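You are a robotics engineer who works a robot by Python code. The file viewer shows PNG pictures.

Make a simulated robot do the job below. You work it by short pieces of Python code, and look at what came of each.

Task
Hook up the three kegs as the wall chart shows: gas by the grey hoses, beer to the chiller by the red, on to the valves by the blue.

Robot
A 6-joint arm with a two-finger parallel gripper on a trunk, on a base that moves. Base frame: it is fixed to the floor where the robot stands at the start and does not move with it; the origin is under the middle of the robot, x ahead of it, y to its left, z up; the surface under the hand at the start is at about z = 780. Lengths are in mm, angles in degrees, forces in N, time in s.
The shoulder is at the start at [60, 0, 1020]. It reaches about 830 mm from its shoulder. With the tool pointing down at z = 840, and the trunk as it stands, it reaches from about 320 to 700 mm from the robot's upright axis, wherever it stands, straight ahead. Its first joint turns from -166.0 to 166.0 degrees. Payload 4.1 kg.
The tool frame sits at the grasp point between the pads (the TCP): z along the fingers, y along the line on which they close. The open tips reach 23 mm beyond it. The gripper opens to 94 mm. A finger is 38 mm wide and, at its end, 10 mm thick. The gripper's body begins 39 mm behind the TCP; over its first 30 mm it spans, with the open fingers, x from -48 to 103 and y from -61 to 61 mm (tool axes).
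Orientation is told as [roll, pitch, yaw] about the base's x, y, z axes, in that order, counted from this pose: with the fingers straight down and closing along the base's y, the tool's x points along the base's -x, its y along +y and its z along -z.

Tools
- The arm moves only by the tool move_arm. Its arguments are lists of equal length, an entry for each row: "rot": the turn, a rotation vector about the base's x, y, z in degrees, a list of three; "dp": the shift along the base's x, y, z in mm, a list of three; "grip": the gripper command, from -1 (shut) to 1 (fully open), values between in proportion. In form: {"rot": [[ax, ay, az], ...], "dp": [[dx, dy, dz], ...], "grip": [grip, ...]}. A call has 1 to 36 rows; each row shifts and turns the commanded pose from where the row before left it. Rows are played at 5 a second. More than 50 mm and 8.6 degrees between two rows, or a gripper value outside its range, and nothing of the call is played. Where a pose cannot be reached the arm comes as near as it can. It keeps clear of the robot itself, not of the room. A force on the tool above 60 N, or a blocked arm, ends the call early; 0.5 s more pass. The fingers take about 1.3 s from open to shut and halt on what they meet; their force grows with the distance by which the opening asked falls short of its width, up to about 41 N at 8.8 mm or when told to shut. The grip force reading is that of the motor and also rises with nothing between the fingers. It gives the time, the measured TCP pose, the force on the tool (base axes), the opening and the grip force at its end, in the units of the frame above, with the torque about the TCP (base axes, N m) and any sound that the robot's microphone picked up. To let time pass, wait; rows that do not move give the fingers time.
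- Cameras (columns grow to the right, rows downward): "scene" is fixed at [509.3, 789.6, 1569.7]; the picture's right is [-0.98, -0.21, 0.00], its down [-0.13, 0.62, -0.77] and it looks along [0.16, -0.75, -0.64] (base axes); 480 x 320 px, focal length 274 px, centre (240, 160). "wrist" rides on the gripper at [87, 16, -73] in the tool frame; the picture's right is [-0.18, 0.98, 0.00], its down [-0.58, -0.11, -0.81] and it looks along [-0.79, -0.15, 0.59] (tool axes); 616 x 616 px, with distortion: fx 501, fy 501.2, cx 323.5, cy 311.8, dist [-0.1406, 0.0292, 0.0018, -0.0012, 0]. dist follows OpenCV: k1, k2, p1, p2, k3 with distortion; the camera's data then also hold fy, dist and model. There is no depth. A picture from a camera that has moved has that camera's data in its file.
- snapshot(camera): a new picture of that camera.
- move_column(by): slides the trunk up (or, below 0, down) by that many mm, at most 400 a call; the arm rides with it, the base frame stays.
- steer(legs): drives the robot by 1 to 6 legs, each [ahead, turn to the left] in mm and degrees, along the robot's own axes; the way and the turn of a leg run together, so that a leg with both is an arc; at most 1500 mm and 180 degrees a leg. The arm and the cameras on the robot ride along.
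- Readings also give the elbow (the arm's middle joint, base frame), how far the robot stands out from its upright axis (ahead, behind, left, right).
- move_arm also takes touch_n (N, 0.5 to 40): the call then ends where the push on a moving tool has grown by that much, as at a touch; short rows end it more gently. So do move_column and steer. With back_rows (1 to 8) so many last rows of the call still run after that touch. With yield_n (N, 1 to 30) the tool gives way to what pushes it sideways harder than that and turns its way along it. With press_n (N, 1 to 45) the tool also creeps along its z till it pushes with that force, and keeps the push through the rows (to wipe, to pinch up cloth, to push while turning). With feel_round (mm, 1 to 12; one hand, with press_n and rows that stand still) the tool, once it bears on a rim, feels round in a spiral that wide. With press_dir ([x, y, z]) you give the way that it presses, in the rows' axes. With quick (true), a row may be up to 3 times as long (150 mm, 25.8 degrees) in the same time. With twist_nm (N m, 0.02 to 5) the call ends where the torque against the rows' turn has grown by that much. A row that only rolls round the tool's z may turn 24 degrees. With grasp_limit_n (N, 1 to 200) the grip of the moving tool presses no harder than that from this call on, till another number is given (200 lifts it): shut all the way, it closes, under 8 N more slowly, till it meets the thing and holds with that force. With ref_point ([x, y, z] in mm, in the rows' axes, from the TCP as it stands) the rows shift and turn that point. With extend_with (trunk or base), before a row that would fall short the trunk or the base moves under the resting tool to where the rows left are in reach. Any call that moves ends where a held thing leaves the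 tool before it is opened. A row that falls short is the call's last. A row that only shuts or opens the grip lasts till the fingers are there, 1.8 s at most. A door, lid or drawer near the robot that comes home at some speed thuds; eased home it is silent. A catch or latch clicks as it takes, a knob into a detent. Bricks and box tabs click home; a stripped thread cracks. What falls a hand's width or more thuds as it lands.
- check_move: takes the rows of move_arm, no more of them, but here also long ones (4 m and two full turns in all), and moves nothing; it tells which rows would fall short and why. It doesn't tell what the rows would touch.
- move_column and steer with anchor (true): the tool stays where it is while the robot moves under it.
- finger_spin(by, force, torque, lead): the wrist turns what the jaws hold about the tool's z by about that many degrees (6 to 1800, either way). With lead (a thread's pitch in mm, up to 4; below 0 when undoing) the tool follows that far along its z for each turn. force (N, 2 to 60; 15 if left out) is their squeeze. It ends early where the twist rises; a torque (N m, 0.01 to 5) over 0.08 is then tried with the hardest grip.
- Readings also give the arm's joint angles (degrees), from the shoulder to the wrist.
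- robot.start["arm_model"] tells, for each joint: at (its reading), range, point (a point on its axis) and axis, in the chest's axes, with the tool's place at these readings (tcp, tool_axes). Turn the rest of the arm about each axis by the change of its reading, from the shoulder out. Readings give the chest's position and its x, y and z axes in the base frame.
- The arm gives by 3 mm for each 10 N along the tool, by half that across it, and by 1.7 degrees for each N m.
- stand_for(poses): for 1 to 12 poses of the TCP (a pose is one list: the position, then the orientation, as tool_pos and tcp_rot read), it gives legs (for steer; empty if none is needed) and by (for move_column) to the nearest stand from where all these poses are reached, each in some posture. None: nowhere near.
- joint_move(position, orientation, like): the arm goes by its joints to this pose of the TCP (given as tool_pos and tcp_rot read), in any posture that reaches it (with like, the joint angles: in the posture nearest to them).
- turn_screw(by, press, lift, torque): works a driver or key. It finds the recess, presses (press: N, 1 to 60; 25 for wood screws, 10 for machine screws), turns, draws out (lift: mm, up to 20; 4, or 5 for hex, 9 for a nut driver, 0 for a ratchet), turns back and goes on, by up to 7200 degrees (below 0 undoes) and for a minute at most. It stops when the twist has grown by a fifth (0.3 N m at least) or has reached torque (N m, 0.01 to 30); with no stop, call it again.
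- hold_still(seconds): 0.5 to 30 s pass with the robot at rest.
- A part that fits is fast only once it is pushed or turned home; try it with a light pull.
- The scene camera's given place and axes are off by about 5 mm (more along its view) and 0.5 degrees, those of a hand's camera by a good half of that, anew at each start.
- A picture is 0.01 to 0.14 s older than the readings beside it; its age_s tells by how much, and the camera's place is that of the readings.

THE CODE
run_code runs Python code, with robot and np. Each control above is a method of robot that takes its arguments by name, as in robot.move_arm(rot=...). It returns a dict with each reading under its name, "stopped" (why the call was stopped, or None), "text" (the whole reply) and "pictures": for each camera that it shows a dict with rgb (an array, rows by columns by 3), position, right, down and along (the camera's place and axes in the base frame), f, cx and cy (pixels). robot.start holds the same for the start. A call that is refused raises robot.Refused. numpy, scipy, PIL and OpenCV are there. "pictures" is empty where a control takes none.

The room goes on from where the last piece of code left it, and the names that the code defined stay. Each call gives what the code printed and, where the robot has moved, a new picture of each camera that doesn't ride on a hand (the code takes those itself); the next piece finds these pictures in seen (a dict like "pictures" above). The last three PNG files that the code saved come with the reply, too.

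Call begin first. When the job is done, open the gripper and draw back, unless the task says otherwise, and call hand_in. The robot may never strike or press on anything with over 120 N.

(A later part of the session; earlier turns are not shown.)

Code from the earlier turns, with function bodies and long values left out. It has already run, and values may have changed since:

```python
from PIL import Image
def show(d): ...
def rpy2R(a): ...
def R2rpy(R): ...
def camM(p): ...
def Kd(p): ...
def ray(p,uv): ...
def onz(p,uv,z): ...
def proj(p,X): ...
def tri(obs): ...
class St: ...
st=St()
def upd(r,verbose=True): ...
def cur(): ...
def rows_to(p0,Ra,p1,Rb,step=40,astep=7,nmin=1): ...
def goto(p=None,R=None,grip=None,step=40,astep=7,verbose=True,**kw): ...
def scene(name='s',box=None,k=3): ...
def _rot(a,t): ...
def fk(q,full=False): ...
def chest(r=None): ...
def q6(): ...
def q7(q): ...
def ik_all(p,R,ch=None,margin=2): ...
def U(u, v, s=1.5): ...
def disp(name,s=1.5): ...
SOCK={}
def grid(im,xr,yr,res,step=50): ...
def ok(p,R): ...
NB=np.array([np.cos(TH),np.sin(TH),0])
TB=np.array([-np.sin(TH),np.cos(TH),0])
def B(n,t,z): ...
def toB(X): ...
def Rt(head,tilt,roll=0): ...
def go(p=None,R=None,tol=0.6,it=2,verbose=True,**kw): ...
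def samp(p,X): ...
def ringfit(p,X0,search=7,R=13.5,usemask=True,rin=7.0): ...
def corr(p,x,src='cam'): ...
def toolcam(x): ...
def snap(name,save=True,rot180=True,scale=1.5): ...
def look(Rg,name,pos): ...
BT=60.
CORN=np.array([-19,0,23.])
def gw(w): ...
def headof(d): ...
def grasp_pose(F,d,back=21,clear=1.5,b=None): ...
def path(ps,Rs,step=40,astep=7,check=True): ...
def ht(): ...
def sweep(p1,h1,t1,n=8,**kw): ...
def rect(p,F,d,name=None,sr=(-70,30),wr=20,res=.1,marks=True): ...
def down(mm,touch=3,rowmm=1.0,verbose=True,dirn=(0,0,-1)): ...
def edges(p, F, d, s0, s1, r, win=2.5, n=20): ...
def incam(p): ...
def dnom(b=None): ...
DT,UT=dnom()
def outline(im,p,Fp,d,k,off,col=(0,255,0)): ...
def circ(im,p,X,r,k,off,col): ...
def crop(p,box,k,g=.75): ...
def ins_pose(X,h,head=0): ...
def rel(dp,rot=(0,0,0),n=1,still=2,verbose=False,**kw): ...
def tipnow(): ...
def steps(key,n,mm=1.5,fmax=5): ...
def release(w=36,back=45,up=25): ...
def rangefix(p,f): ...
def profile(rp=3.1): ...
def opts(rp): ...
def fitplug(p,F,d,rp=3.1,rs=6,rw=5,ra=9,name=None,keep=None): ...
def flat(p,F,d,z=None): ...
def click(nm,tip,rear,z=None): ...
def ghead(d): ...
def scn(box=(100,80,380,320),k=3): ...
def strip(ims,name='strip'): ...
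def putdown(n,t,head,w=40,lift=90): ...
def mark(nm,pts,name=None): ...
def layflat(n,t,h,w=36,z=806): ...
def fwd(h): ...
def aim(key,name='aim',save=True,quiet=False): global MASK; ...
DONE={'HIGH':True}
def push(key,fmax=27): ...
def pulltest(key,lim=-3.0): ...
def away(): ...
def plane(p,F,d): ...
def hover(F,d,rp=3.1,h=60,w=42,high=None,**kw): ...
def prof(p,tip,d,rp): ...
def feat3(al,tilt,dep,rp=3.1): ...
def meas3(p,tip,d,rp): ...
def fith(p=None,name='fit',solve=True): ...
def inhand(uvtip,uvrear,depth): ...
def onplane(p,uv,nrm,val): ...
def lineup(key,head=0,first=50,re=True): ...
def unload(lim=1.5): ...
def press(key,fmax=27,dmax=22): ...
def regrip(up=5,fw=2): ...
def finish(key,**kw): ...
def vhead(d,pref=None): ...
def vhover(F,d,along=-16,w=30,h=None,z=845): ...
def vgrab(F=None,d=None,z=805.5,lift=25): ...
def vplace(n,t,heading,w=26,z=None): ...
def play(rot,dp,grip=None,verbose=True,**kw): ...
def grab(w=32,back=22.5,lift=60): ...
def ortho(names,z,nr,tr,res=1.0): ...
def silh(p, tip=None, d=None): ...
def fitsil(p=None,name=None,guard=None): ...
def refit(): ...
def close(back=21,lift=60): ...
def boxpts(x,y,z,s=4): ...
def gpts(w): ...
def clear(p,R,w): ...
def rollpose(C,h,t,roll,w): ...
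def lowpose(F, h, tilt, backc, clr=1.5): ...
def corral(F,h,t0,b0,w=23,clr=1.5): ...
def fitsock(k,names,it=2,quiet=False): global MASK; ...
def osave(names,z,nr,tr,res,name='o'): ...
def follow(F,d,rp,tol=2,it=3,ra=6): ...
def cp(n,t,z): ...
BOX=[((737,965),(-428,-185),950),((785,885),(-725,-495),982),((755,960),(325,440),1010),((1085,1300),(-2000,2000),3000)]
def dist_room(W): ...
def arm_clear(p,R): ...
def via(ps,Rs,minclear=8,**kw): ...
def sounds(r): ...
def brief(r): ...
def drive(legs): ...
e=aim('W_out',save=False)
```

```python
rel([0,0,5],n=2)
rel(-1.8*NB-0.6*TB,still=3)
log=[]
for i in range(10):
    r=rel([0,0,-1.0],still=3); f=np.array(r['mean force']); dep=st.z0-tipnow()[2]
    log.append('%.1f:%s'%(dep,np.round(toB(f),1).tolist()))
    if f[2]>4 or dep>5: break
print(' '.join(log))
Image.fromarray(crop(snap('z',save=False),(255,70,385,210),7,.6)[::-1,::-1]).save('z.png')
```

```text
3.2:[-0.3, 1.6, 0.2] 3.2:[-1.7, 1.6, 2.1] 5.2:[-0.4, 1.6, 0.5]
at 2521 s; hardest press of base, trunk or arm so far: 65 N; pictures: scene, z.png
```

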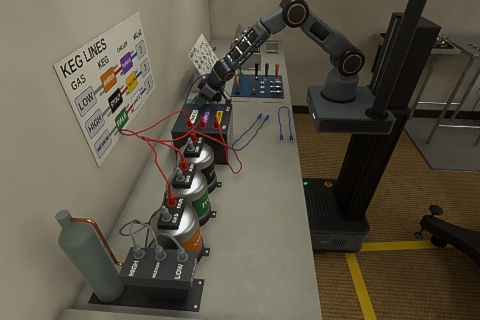

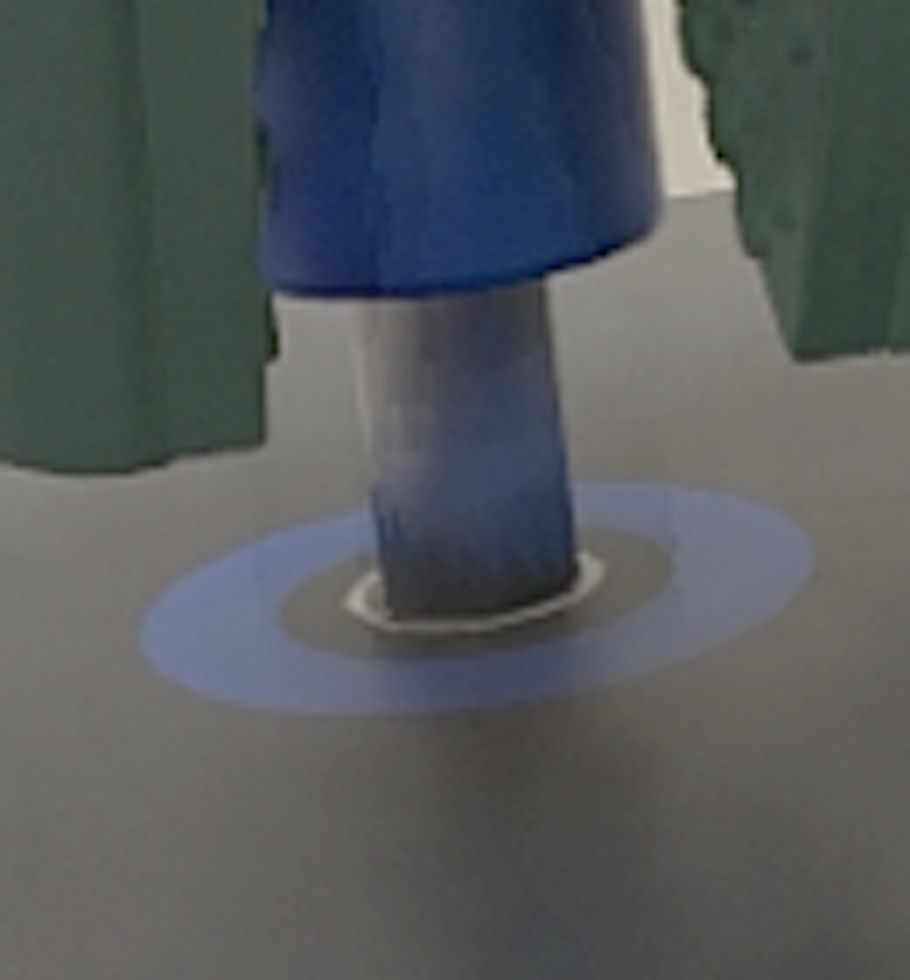

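```python
okk=press('W_out',fmax=18)
print(okk, st.z0-tipnow()[2])
Image.fromarray(crop(snap('z',save=False),(220,20,440,260),4,.6)[::-1,::-1]).save('z.png')
```

```text
6.6:[-1, 1, 2] 6.2:[0, 1, 3] 8.6:[-1, 1, 3] 11.0:[-2, 1, 3] 12.8:[-1, 0, 4] 12.7:[0, 0, 6] 12.9:[0, 1, 9] 15.0:[0, 0, 11] 14.3:[-3, 0, 14] 16.9:[0, 0, 15] 17.0:[1, -2, 20]
NOT SEATED
False 17.004693388221426
at 2531 s; hardest press of base, trunk or arm so far: 65 N; pictures: scene, z.png
```

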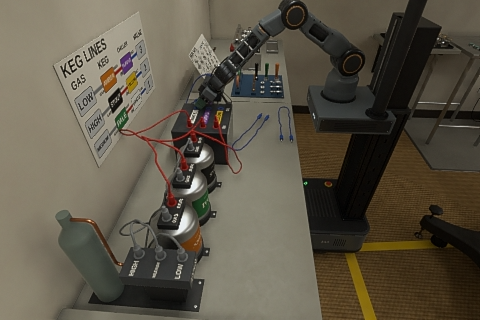

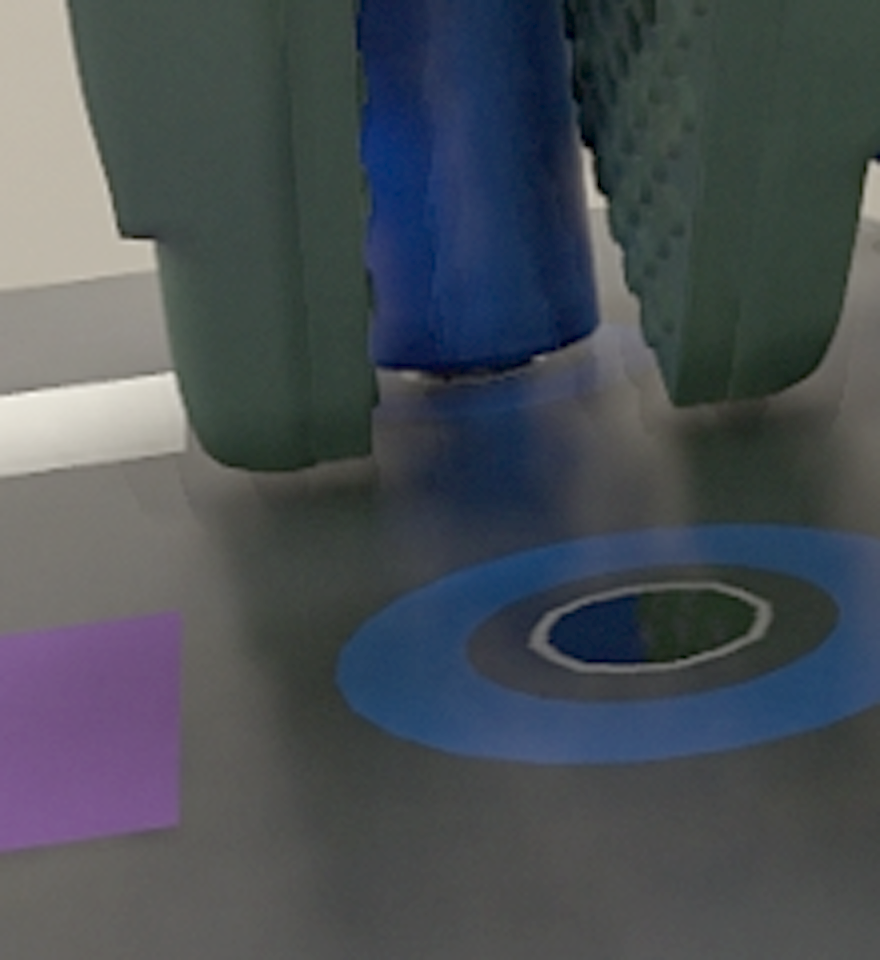

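```python
regrip(); okk=press('W_out',dmax=24)
if okk:
    ok2=pulltest('W_out'); print(ok2)
    if ok2:
        release(w=32,back=35,up=45); snap('done'); DONE['W_out']=True
else:
    Image.fromarray(crop(snap('z',save=False),(220,20,440,260),4,.6)[::-1,::-1]).save('z.png')
```

```text
unloaded at depth 17.0 [1.06, 0.64, 0.98]
t 2537.2 pos [922.5, -258.0, 983.6] ht [ 0.4 39.6] F [0.3, -0.16, -0.23] T [-0.02, 0.02, 0.01] w 16.3 gf 41.2 q [-9, 48, 88, -49, 8, 56]  
17.5:[-2, -1, 2] 17.4:[-1, -1, 7] 17.4:[-2, -1, 9] 19.2:[-2, -1, 10]['heard: snap']
SNAP
home 18.4 [-1.61, -1.01, 11.08] []
pull -0.0:3.5 -0.0:2.2 0.1:0.5 -1.6:-0.4 -0.5:-5.4
True
t 2551.5 pos [890.5, -264.9, 1029.3] ht [ 0.3 39.4] F [-0.22, 0.47, 0.11] T [0.03, 0.02, 0.02] w 31.2 gf 0.0 q [-9, 38, 97, -44, 9, 53]
at 2552 s; hardest press of base, trunk or arm so far: 65 N; pictures: scene, done.png
```

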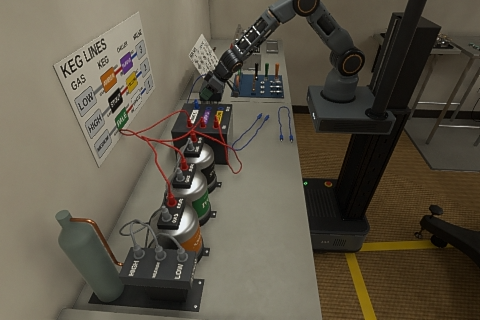

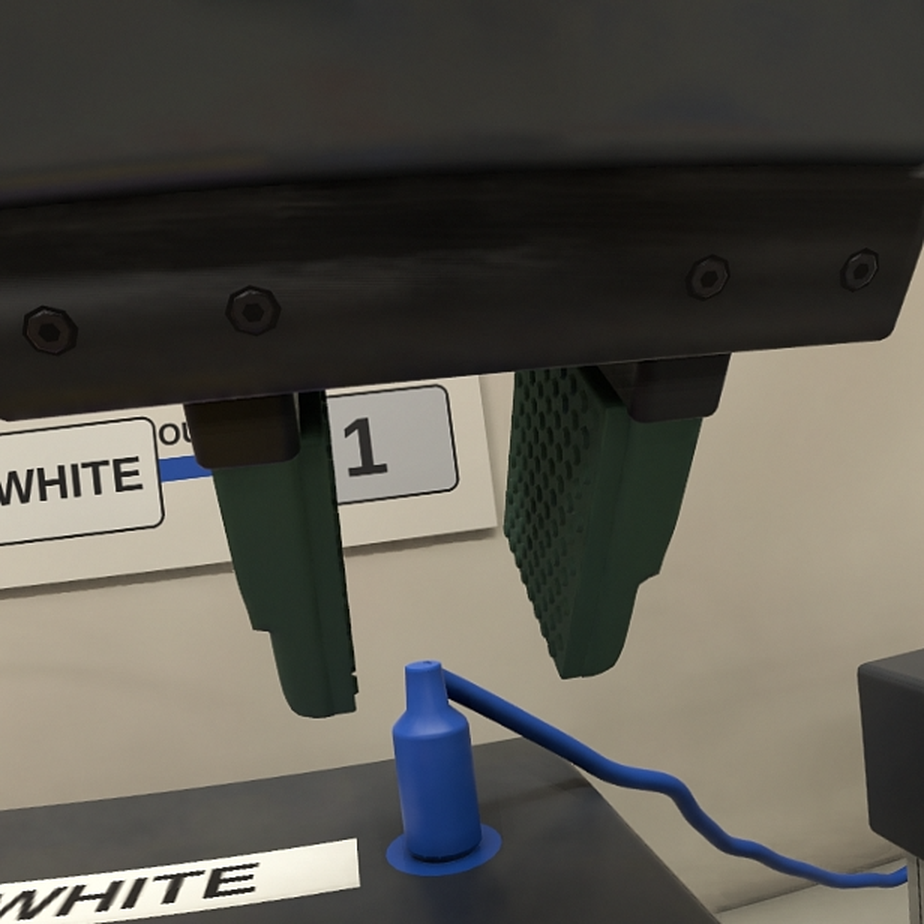

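```python
sweep(B(800,-420,1130),0,30,step=25,verbose=False)
sweep(B(700,-560,1150),0,10,step=30,verbose=True)
snap('a1')
sweep(B(620,-560,1050),0,-20,step=30,verbose=True)
snap('a2')
scn((180,20,330,200),5).save('s.png')
```

```text
B [ 697.  -560.1 1150.8] t 2555.8 pos [766.6, -460.3, 1150.8] ht [ 0.  10.3] F [-0.57, -0.13, 0.02] T [-0.01, 0.01, 0.01] w 31.2 gf 0.1 q [13, 13, 105, 3, 52, -14]  
B [ 623.4 -561.6 1050.1] t 2557.8 pos [693.9, -471.8, 1050.1] ht [ -0.2 -20.4] F [0.2, 0.51, -0.03] T [0.0, -0.02, 0.0] w 31.2 gf 0.1 q [13, 25, 108, -4, 67, -9]
at 2558 s; hardest press of base, trunk or arm so far: 65 N; pictures: scene, a1.png, a2.png, s.png
```

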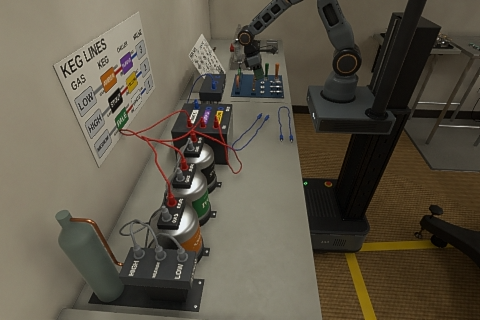

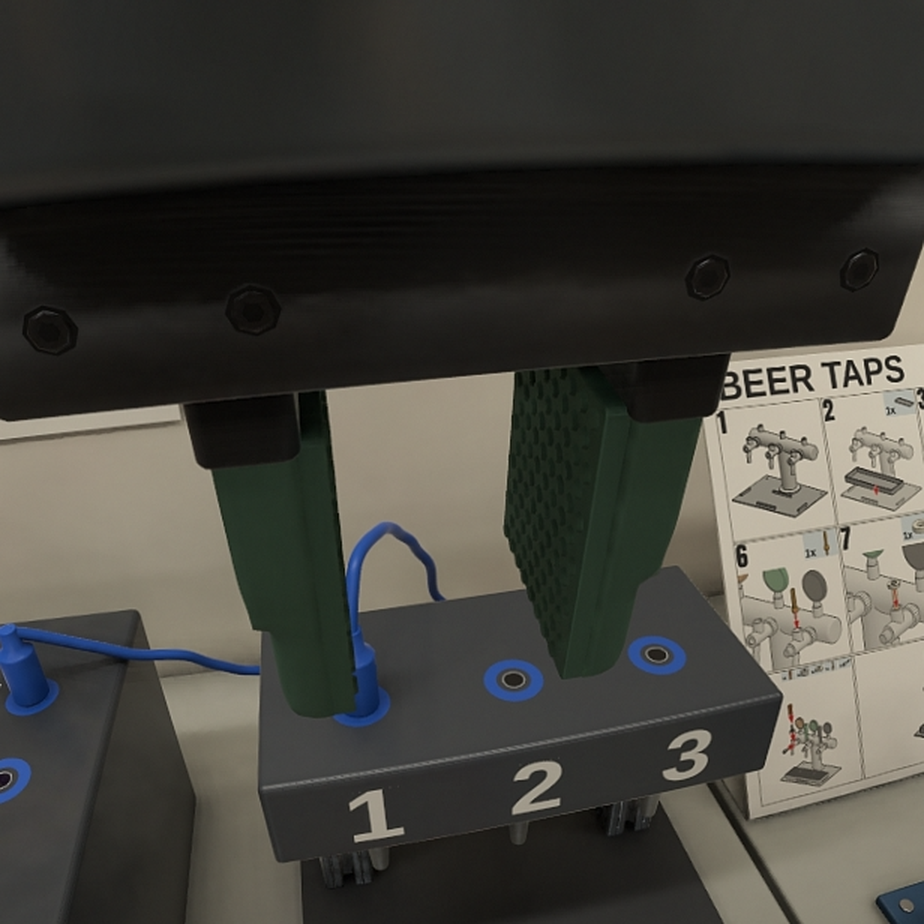

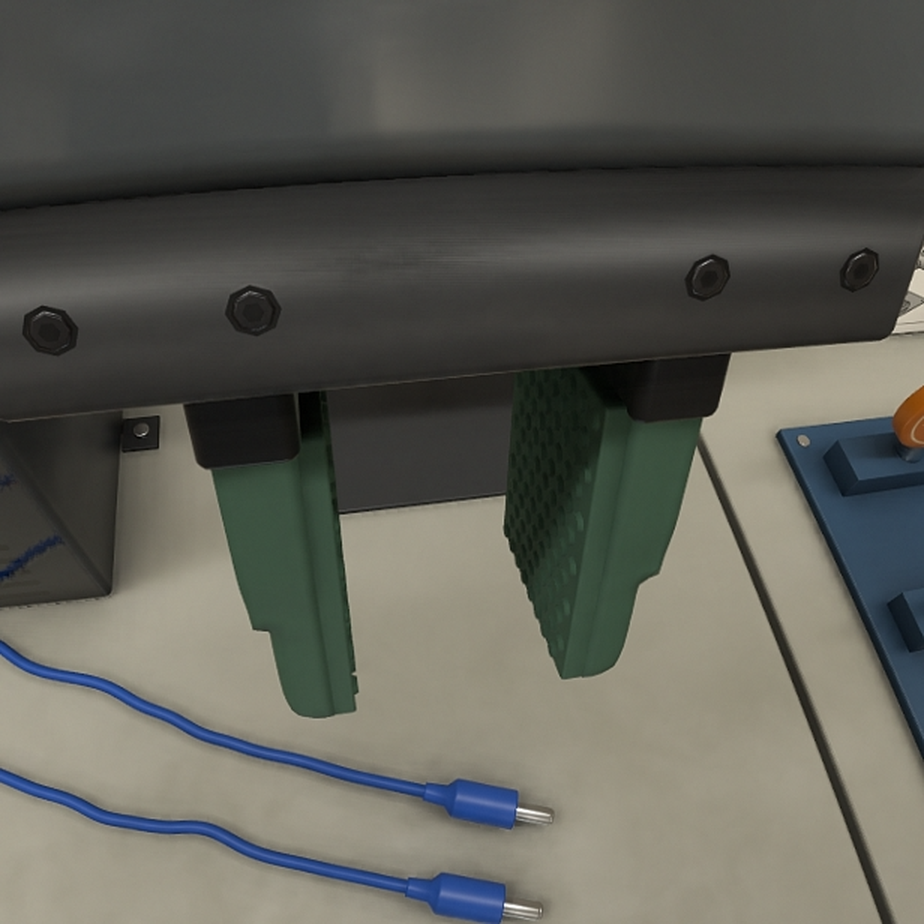

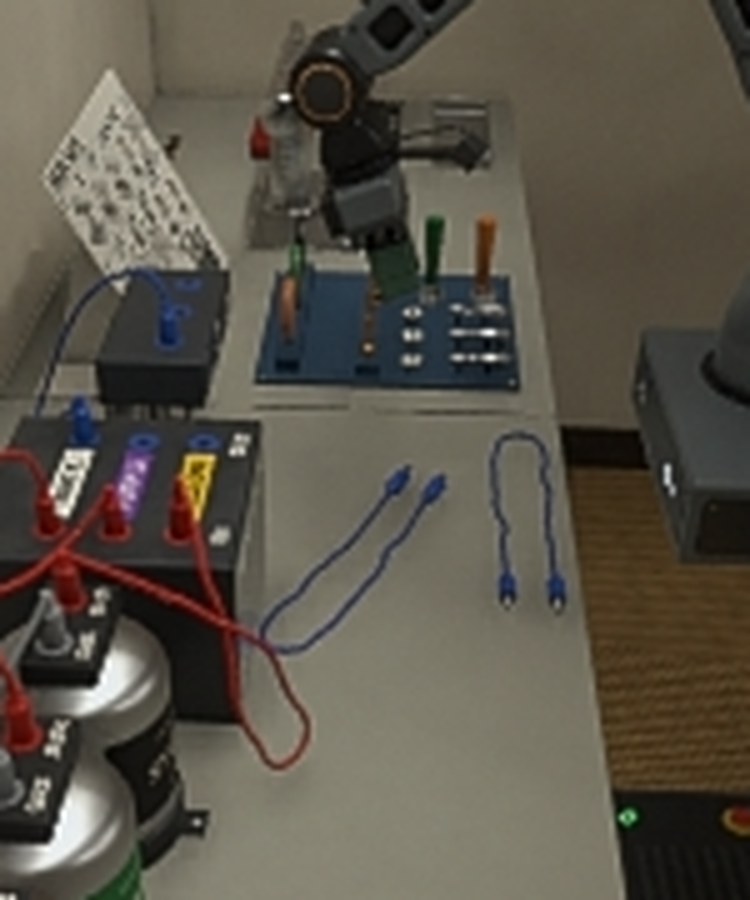

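```python
F,d=click('a2',(553,817),(424,792))
F2,d2=click('a2',(543,912),(408,886))
sweep(B(610,-600,1000),ghead(d),-45,step=25,verbose=True)
hover(F,d,rp=3.9,w=30)
scn((180,20,330,200),5).save('s.png')
```

```text
plug F [ 604.6 -612.6  788. ] head -110.4 len 60.0
plug F [ 566.2 -598.9  788. ] head -110.4 len 59.7
B [ 609.6 -598.7  999.9] t 2561.6 pos [685.2, -510.4, 999.9] ht [ 70.1 -44.7] F [0.13, -0.36, -0.03] T [-0.01, -0.03, 0.01] w 31.2 gf 0.1 q [2, 32, 118, -50, 60, -33]  
fit [-0.  -1.4 -0.2] 0.375 [ 603.3 -612.   788. ] -110.6
at 2565 s; hardest press of base, trunk or arm so far: 65 N; pictures: scene, hv.png, fit.png, s.png
```

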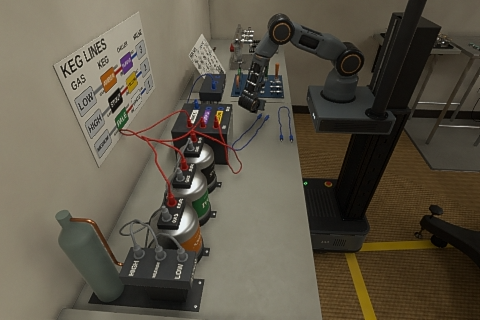

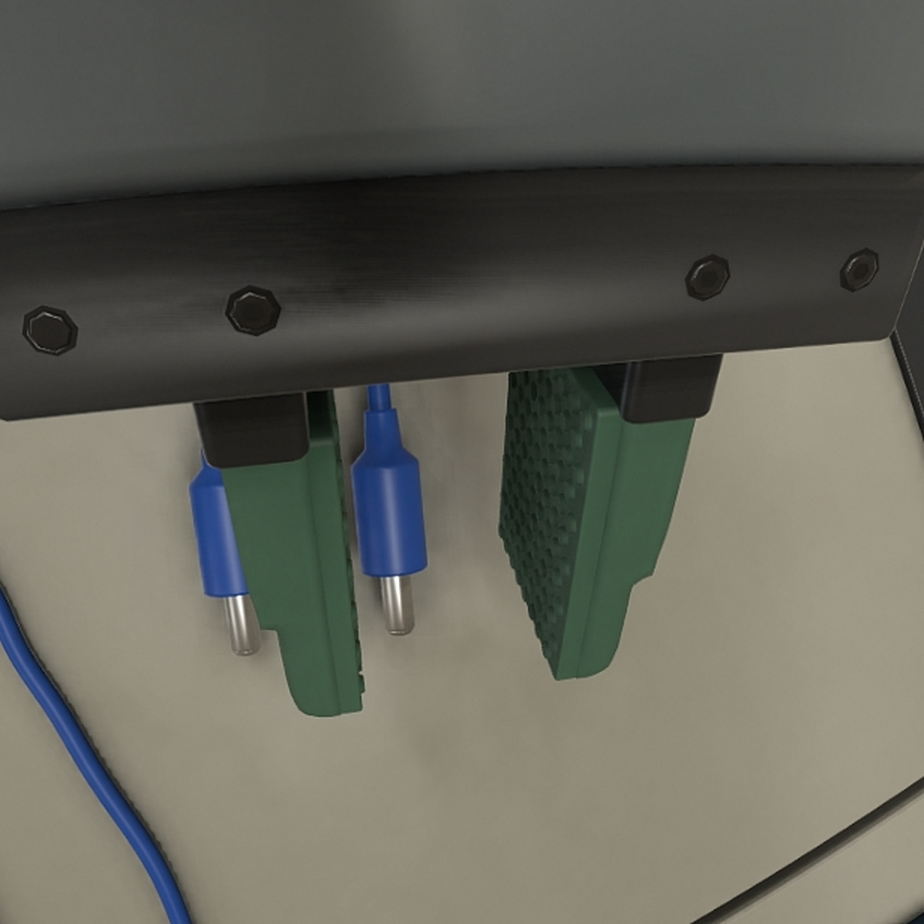

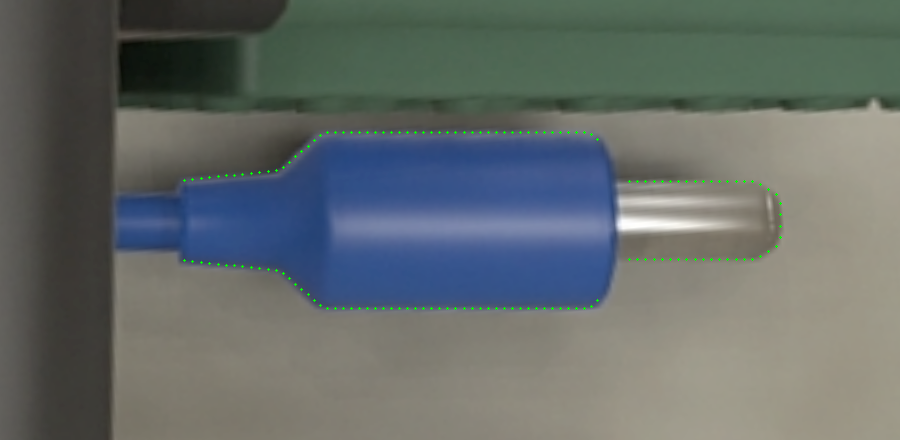

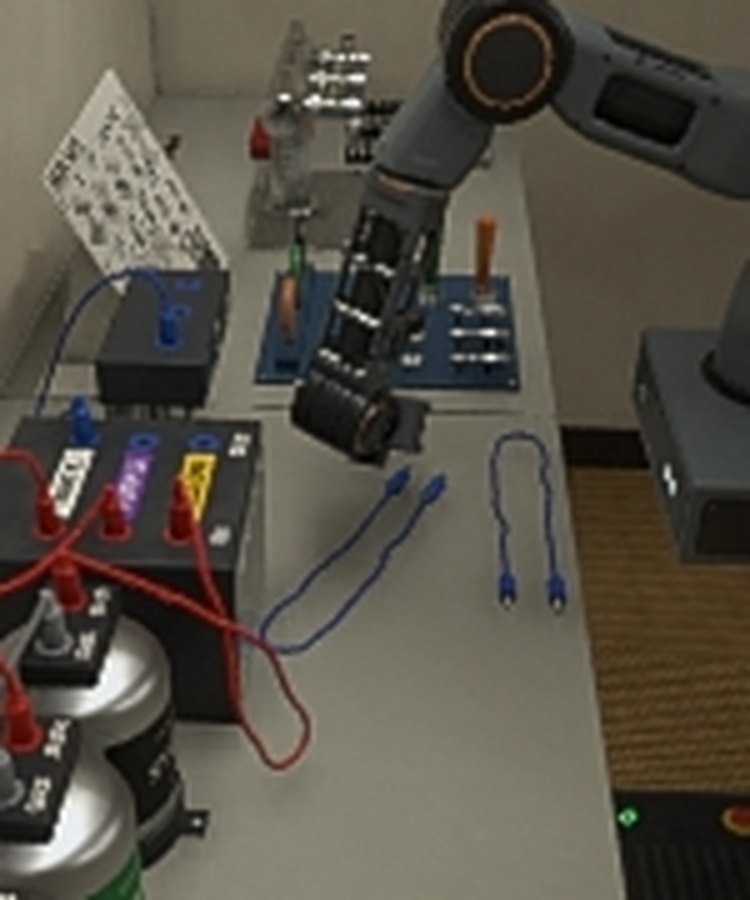

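```python
print(arm_clear(*grasp_pose(st.F,st.dw,21)))
grab(w=28,back=21)
snap('g')
scn((180,20,330,200),5).save('s.png')
```

```text
14.718471284700044
fit [0.6 0.  0.1] 0.376
  [stop] stopped in row 11: the force on the tool changed by as much 
corner z 780.5 F [-0.5, 0.9, 0.5]
width 16.0 [0.07, 0.16, 0.07]
t 2574.2 pos [686.7, -493.4, 870.0] ht [ 69.7 -60. ] F [-0.3, 0.15, -0.41] T [0.0, 0.03, 0.0] w 15.9 gf 41.5 q [-4, 61, 104, -58, 67, -15]  
tilt 1.7  tip [ 9.   1.3 51. ] along 38.3 side -0.3 q 0.61 1.06
at 2574 s; hardest press of base, trunk or arm so far: 65 N; pictures: scene, fit.png, g.png, s.png
```

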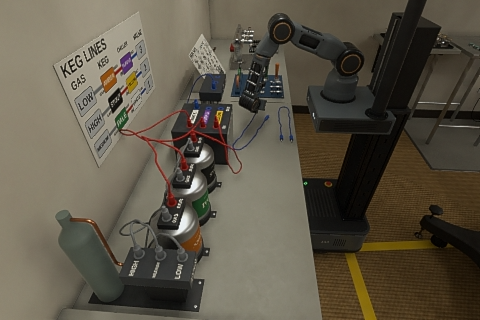

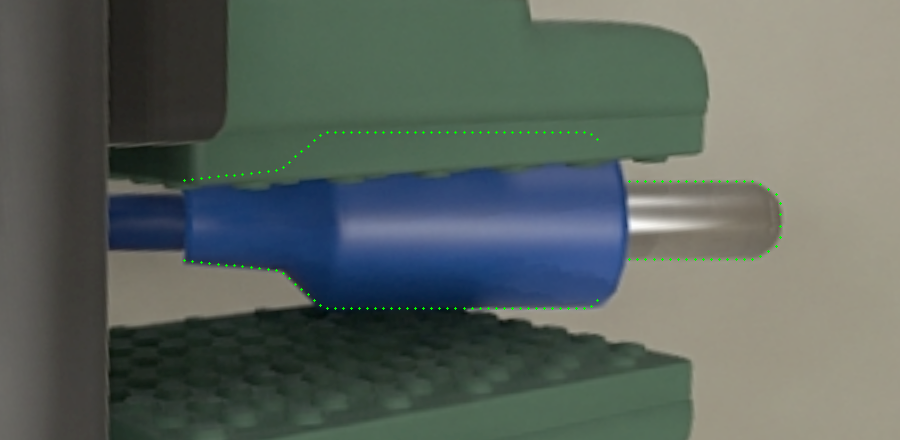

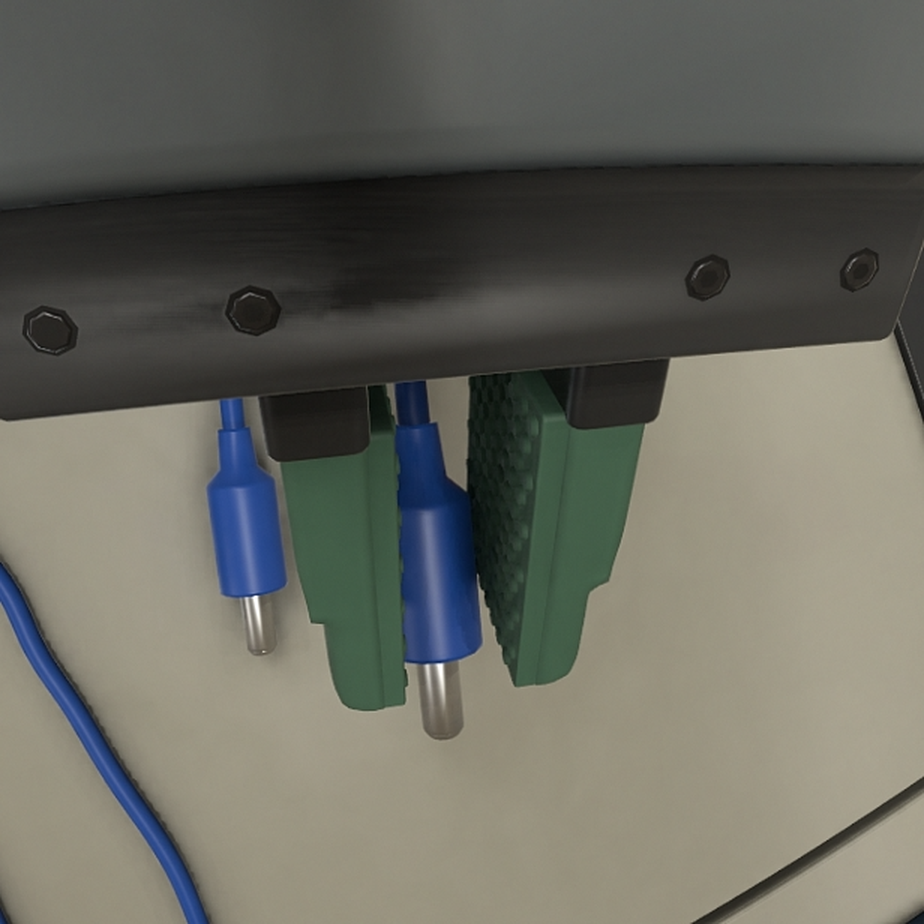

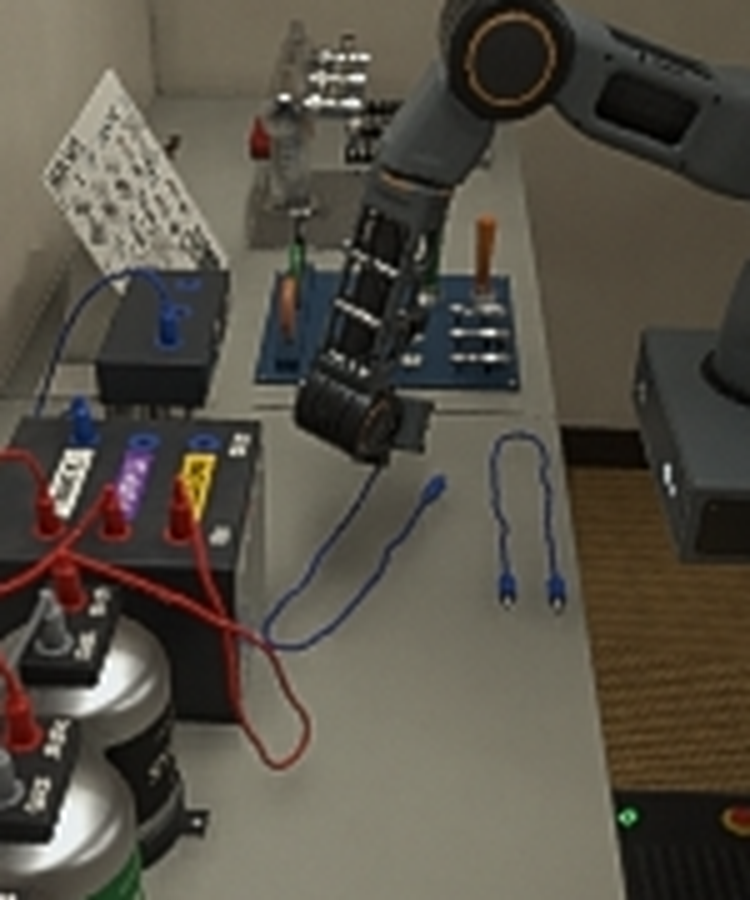

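```python
print(toB(ins_pose(SOCK['V3'],55,70)[0]), ik_all if False else '')
sweep(B(640,-590,1000),70,-40,step=20,verbose=False)
sweep(B(720,-620,1090),70,-5,step=20,verbose=True)
scn((180,20,330,200),5).save('s.png')
```

```text
[ 836.9 -704.  1073.2] 
B [ 717.6 -620.6 1086.8] t 2578.4 pos [795.2, -517.5, 1086.8] ht [70.4 -5.1] F [0.4, 0.43, -0.36] T [-0.05, 0.0, 0.02] w 16.6 gf 40.7 q [17, 28, 94, -6, 59, -83]
at 2579 s; hardest press of base, trunk or arm so far: 65 N; pictures: scene, s.png
```

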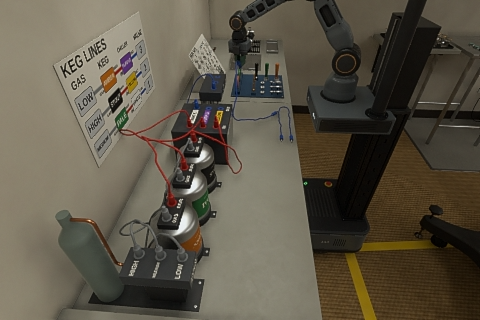

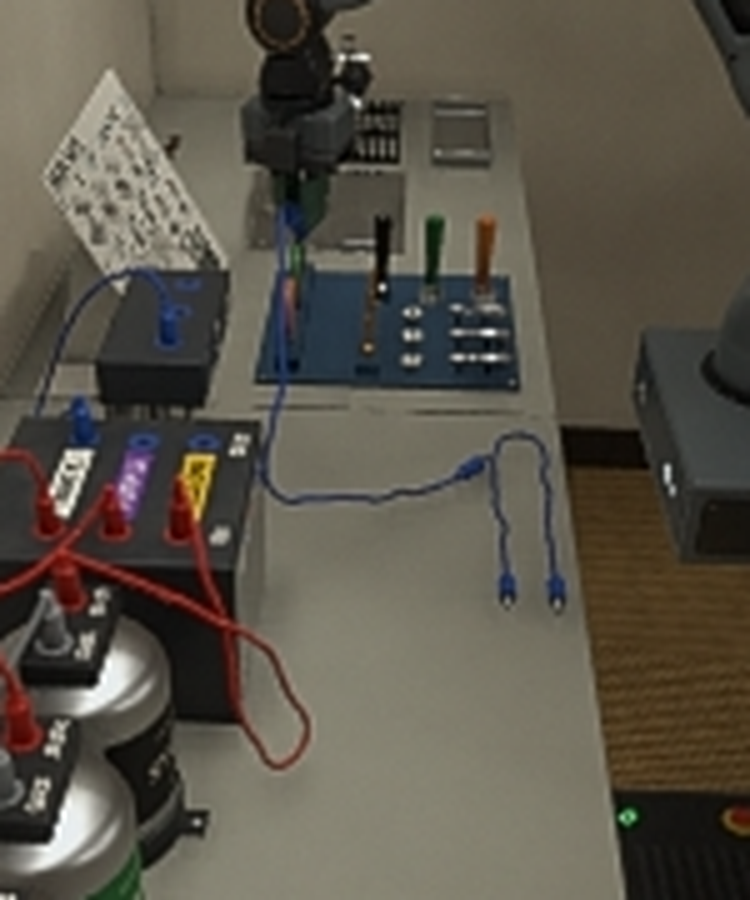

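```python
drive([[30,0]])
p,R=ins_pose(SOCK['V3'],65,85)
sweep(B(790,-670,1100),85,15,step=15,verbose=False)
r=via([p],[R],step=12,touch_n=3)
snap('g')
scn((180,20,330,200),5).save('s.png')
```

```text
t 2580.6 pos [794.8, -517.6, 1087.0] ht [70.3 -5.2] F [0.6, -0.1, -0.1] T [-0.01, 0.03, 0.03] w 16.6 gf 41.2 q [18, 24, 101, -6, 56, -84]  
[ 227.2 -475.4 1154.4] [288.5, -436.4, 9.2]
B [ 841.2 -704.3 1080.7] t 2586.9 pos [929.0, -583.6, 1080.7] ht [85.2 32. ] F [-0.27, -0.29, -0.45] T [-0.07, -0.04, 0.0] w 16.6 gf 40.8 q [32, 65, 34, 28, 95, -117]
at 2588 s; hardest press of base, trunk or arm so far: 65 N; pictures: scene, g.png, s.png
```

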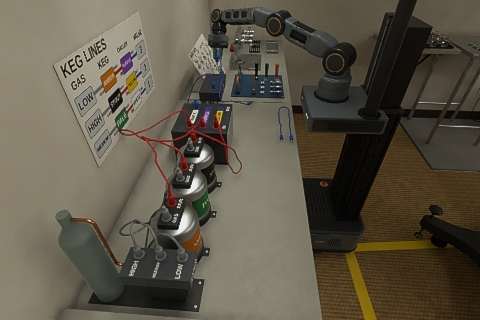

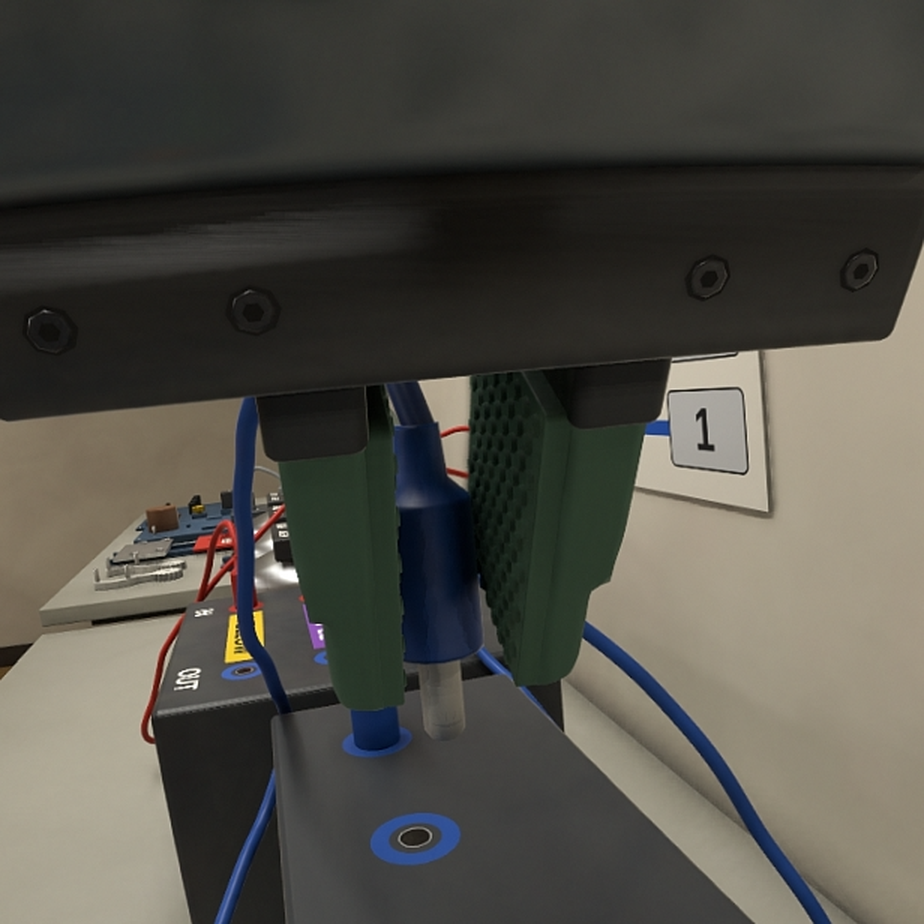

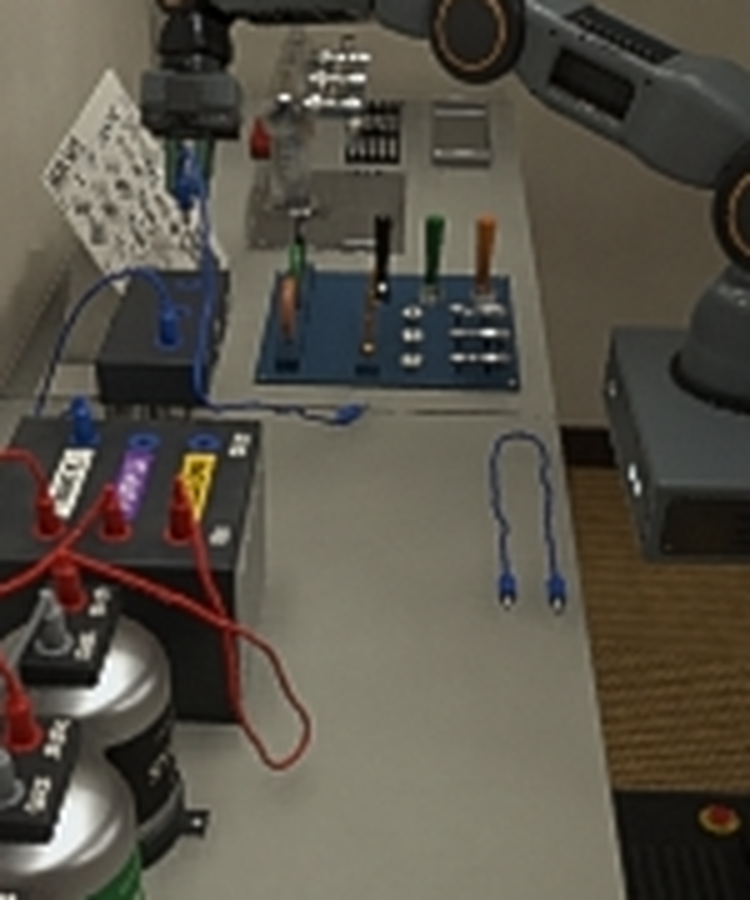

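```python
def refit():
    keep=(st.tip.copy(),st.d.copy(),st.tilt,st.depth); a0=(st.tip-CORN)@DT
    fitsil(guard=6)
    if abs((st.tip-CORN)@DT-a0)>1.8:
        st.tip,st.d,st.tilt,st.depth=keep; print('along jump refused')
lineup('V3',head=85,first=0,re=True)
scn((180,20,330,200),5).save('s.png')
```

```text
tilt 2.6  tip [ 9.6  1.2 50.5] along 38.1 side -0.2 q 0.61 0.92
ring (array([ 842.4, -686.5,  970.8]), 'R 13.39 sc 0.85 n 72') tip-socket [-1.3 -1.1 20.2] dir [0.  0.1]
ring (array([ 842.8, -686.8,  968.9]), 'R 13.07 sc 0.81 n 72') tip-socket [-0.9  1.  11.1] dir [-0.  0.]
ring (array([ 843.3, -684.9,  969.2]), 'R 13.12 sc 0.76 n 61') tip-socket [ 0.5 -1.1  5.8] dir [-0.   0.1]
at 2593 s; hardest press of base, trunk or arm so far: 65 N; pictures: scene, aim.png, s.png
```

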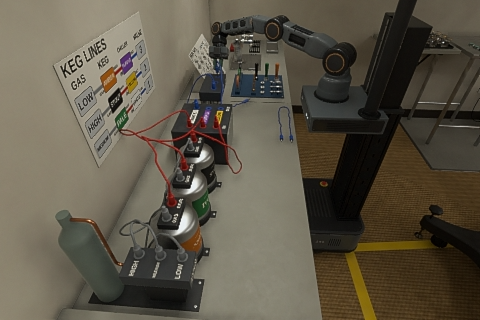

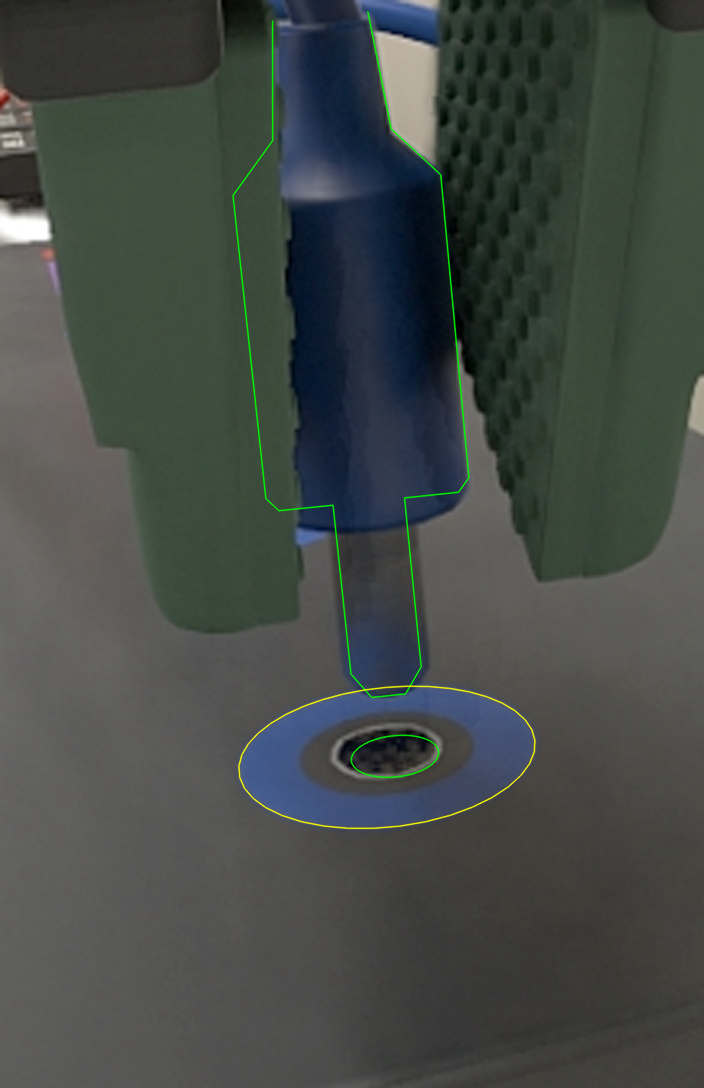

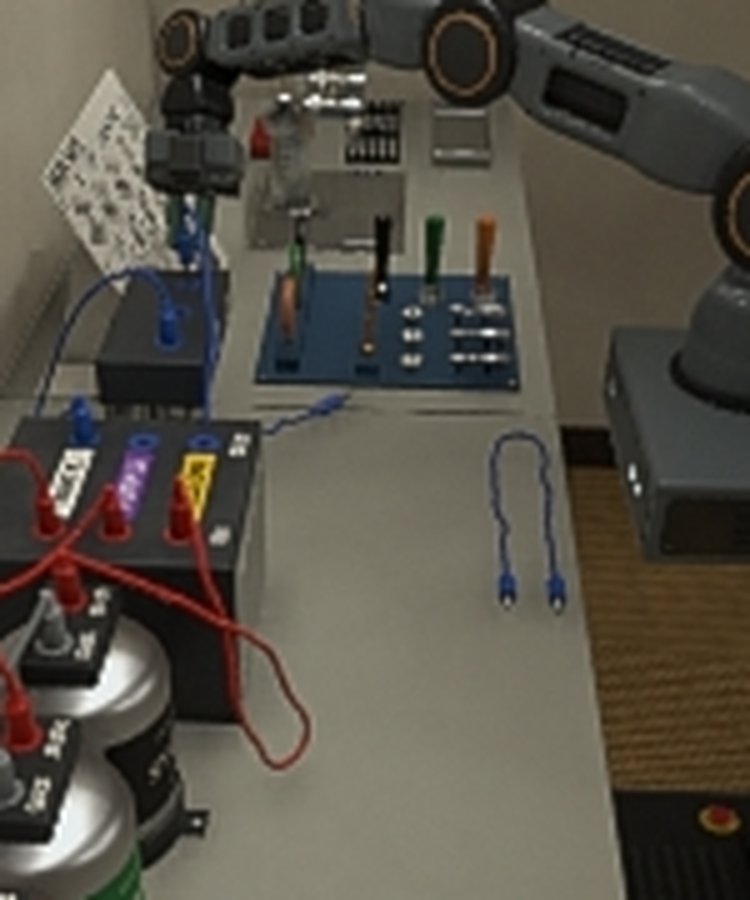

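```python
print(finish('V3',w=32,back=18,up=45))
scn((180,20,330,200),5).save('s.png')
```

```text
ring (array([ 842.9, -685.6,  968.6]), 'R 12.99 sc 0.64 n 60') tip-socket [-0.6  0.3  2.7] dir [0.  0.1]
0.0:[0, 0, 0] 1.5:[0, 0, 1] 3.4:[0, -2, 2] 6.2:[-1, -3, 3] 6.4:[0, -1, 3] 7.3:[0, -1, 4] 11.1:[0, 0, 3] 13.1:[0, -2, 4] 13.4:[2, -2, 6] 13.2:[0, 0, 7] 14.0:[0, 0, 10] 15.2:[-1, 1, 14] 17.7:[-1, 1, 12]['heard: snap']
SNAP
home 17.7 [-0.74, 1.29, 13.99] []
pull 0.0:2.9 0.1:0.8 0.0:-4.0
t 2612.8 pos [929.9, -602.9, 1044.5] ht [84.8 32.6] F [0.06, -0.31, 0.21] T [-0.01, 0.01, 0.02] w 32.1 gf 0.0 q [34, 72, 29, 29, 95, -118]  
True
at 2613 s; hardest press of base, trunk or arm so far: 65 N; pictures: scene, done.png, s.png
```

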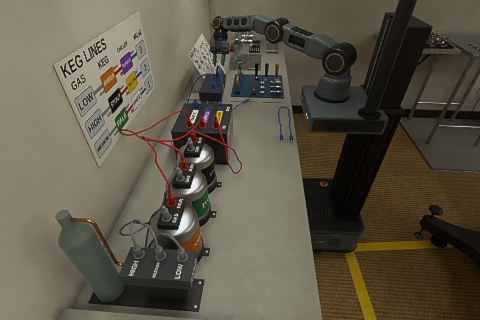

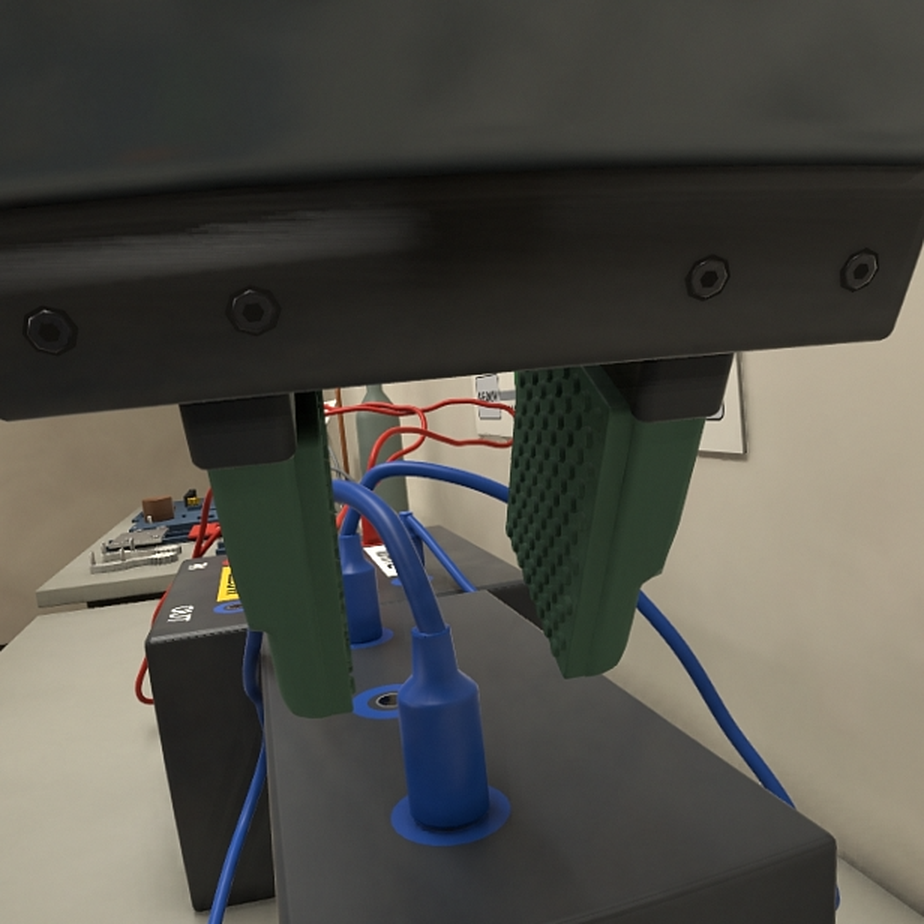

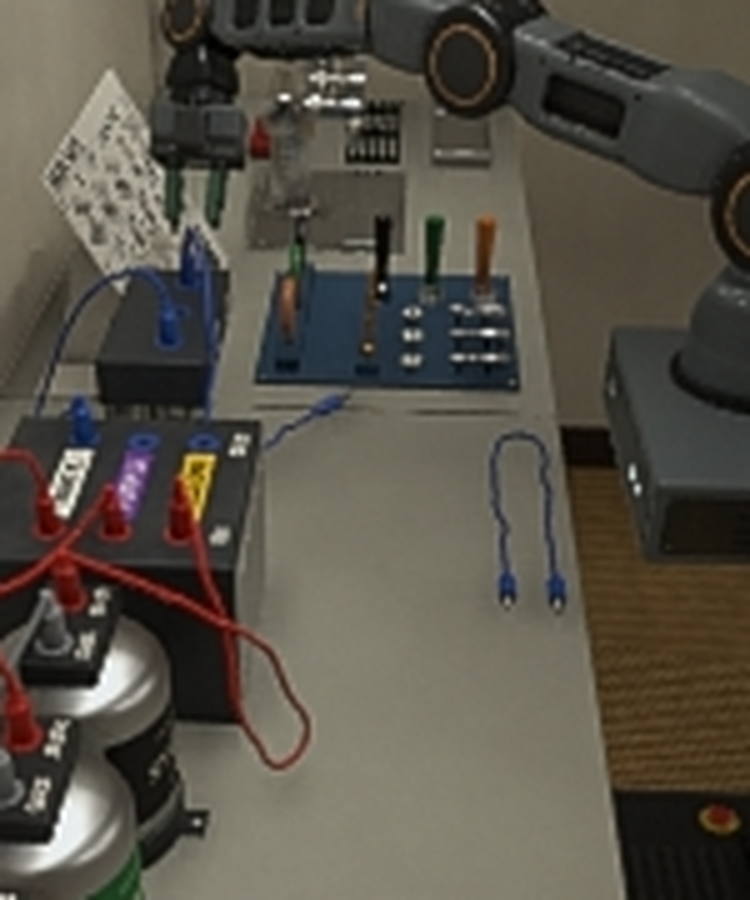

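```python
sweep(B(835,-715,1120),85,25,step=15,verbose=False)
sweep(B(720,-690,1130),40,0,step=25,verbose=False)
sweep(B(660,-690,1020),20,-15,step=25,verbose=True)
snap('a1')
sweep(B(640,-600,1020),0,-10,step=25,verbose=True)
snap('a2')
scn((180,20,330,200),5).save('s.png')
```

```text
B [ 660.  -687.6 1022. ] t 2619.3 pos [747.2, -591.7, 1022.0] ht [ 20.1 -14.9] F [-0.46, 0.0, 0.2] T [-0.02, -0.01, -0.02] w 32.1 gf 0.0 q [27, 32, 102, -13, 57, -38]  
B [ 639.4 -602.7 1017. ] t 2621.4 pos [715.3, -510.3, 1017.0] ht [ -0.3 -10.2] F [0.07, 0.09, -0.28] T [0.01, 0.02, 0.01] w 32.1 gf 0.1 q [20, 24, 116, -4, 50, -15]
at 2621 s; hardest press of base, trunk or arm so far: 65 N; pictures: scene, a1.png, a2.png, s.png
```

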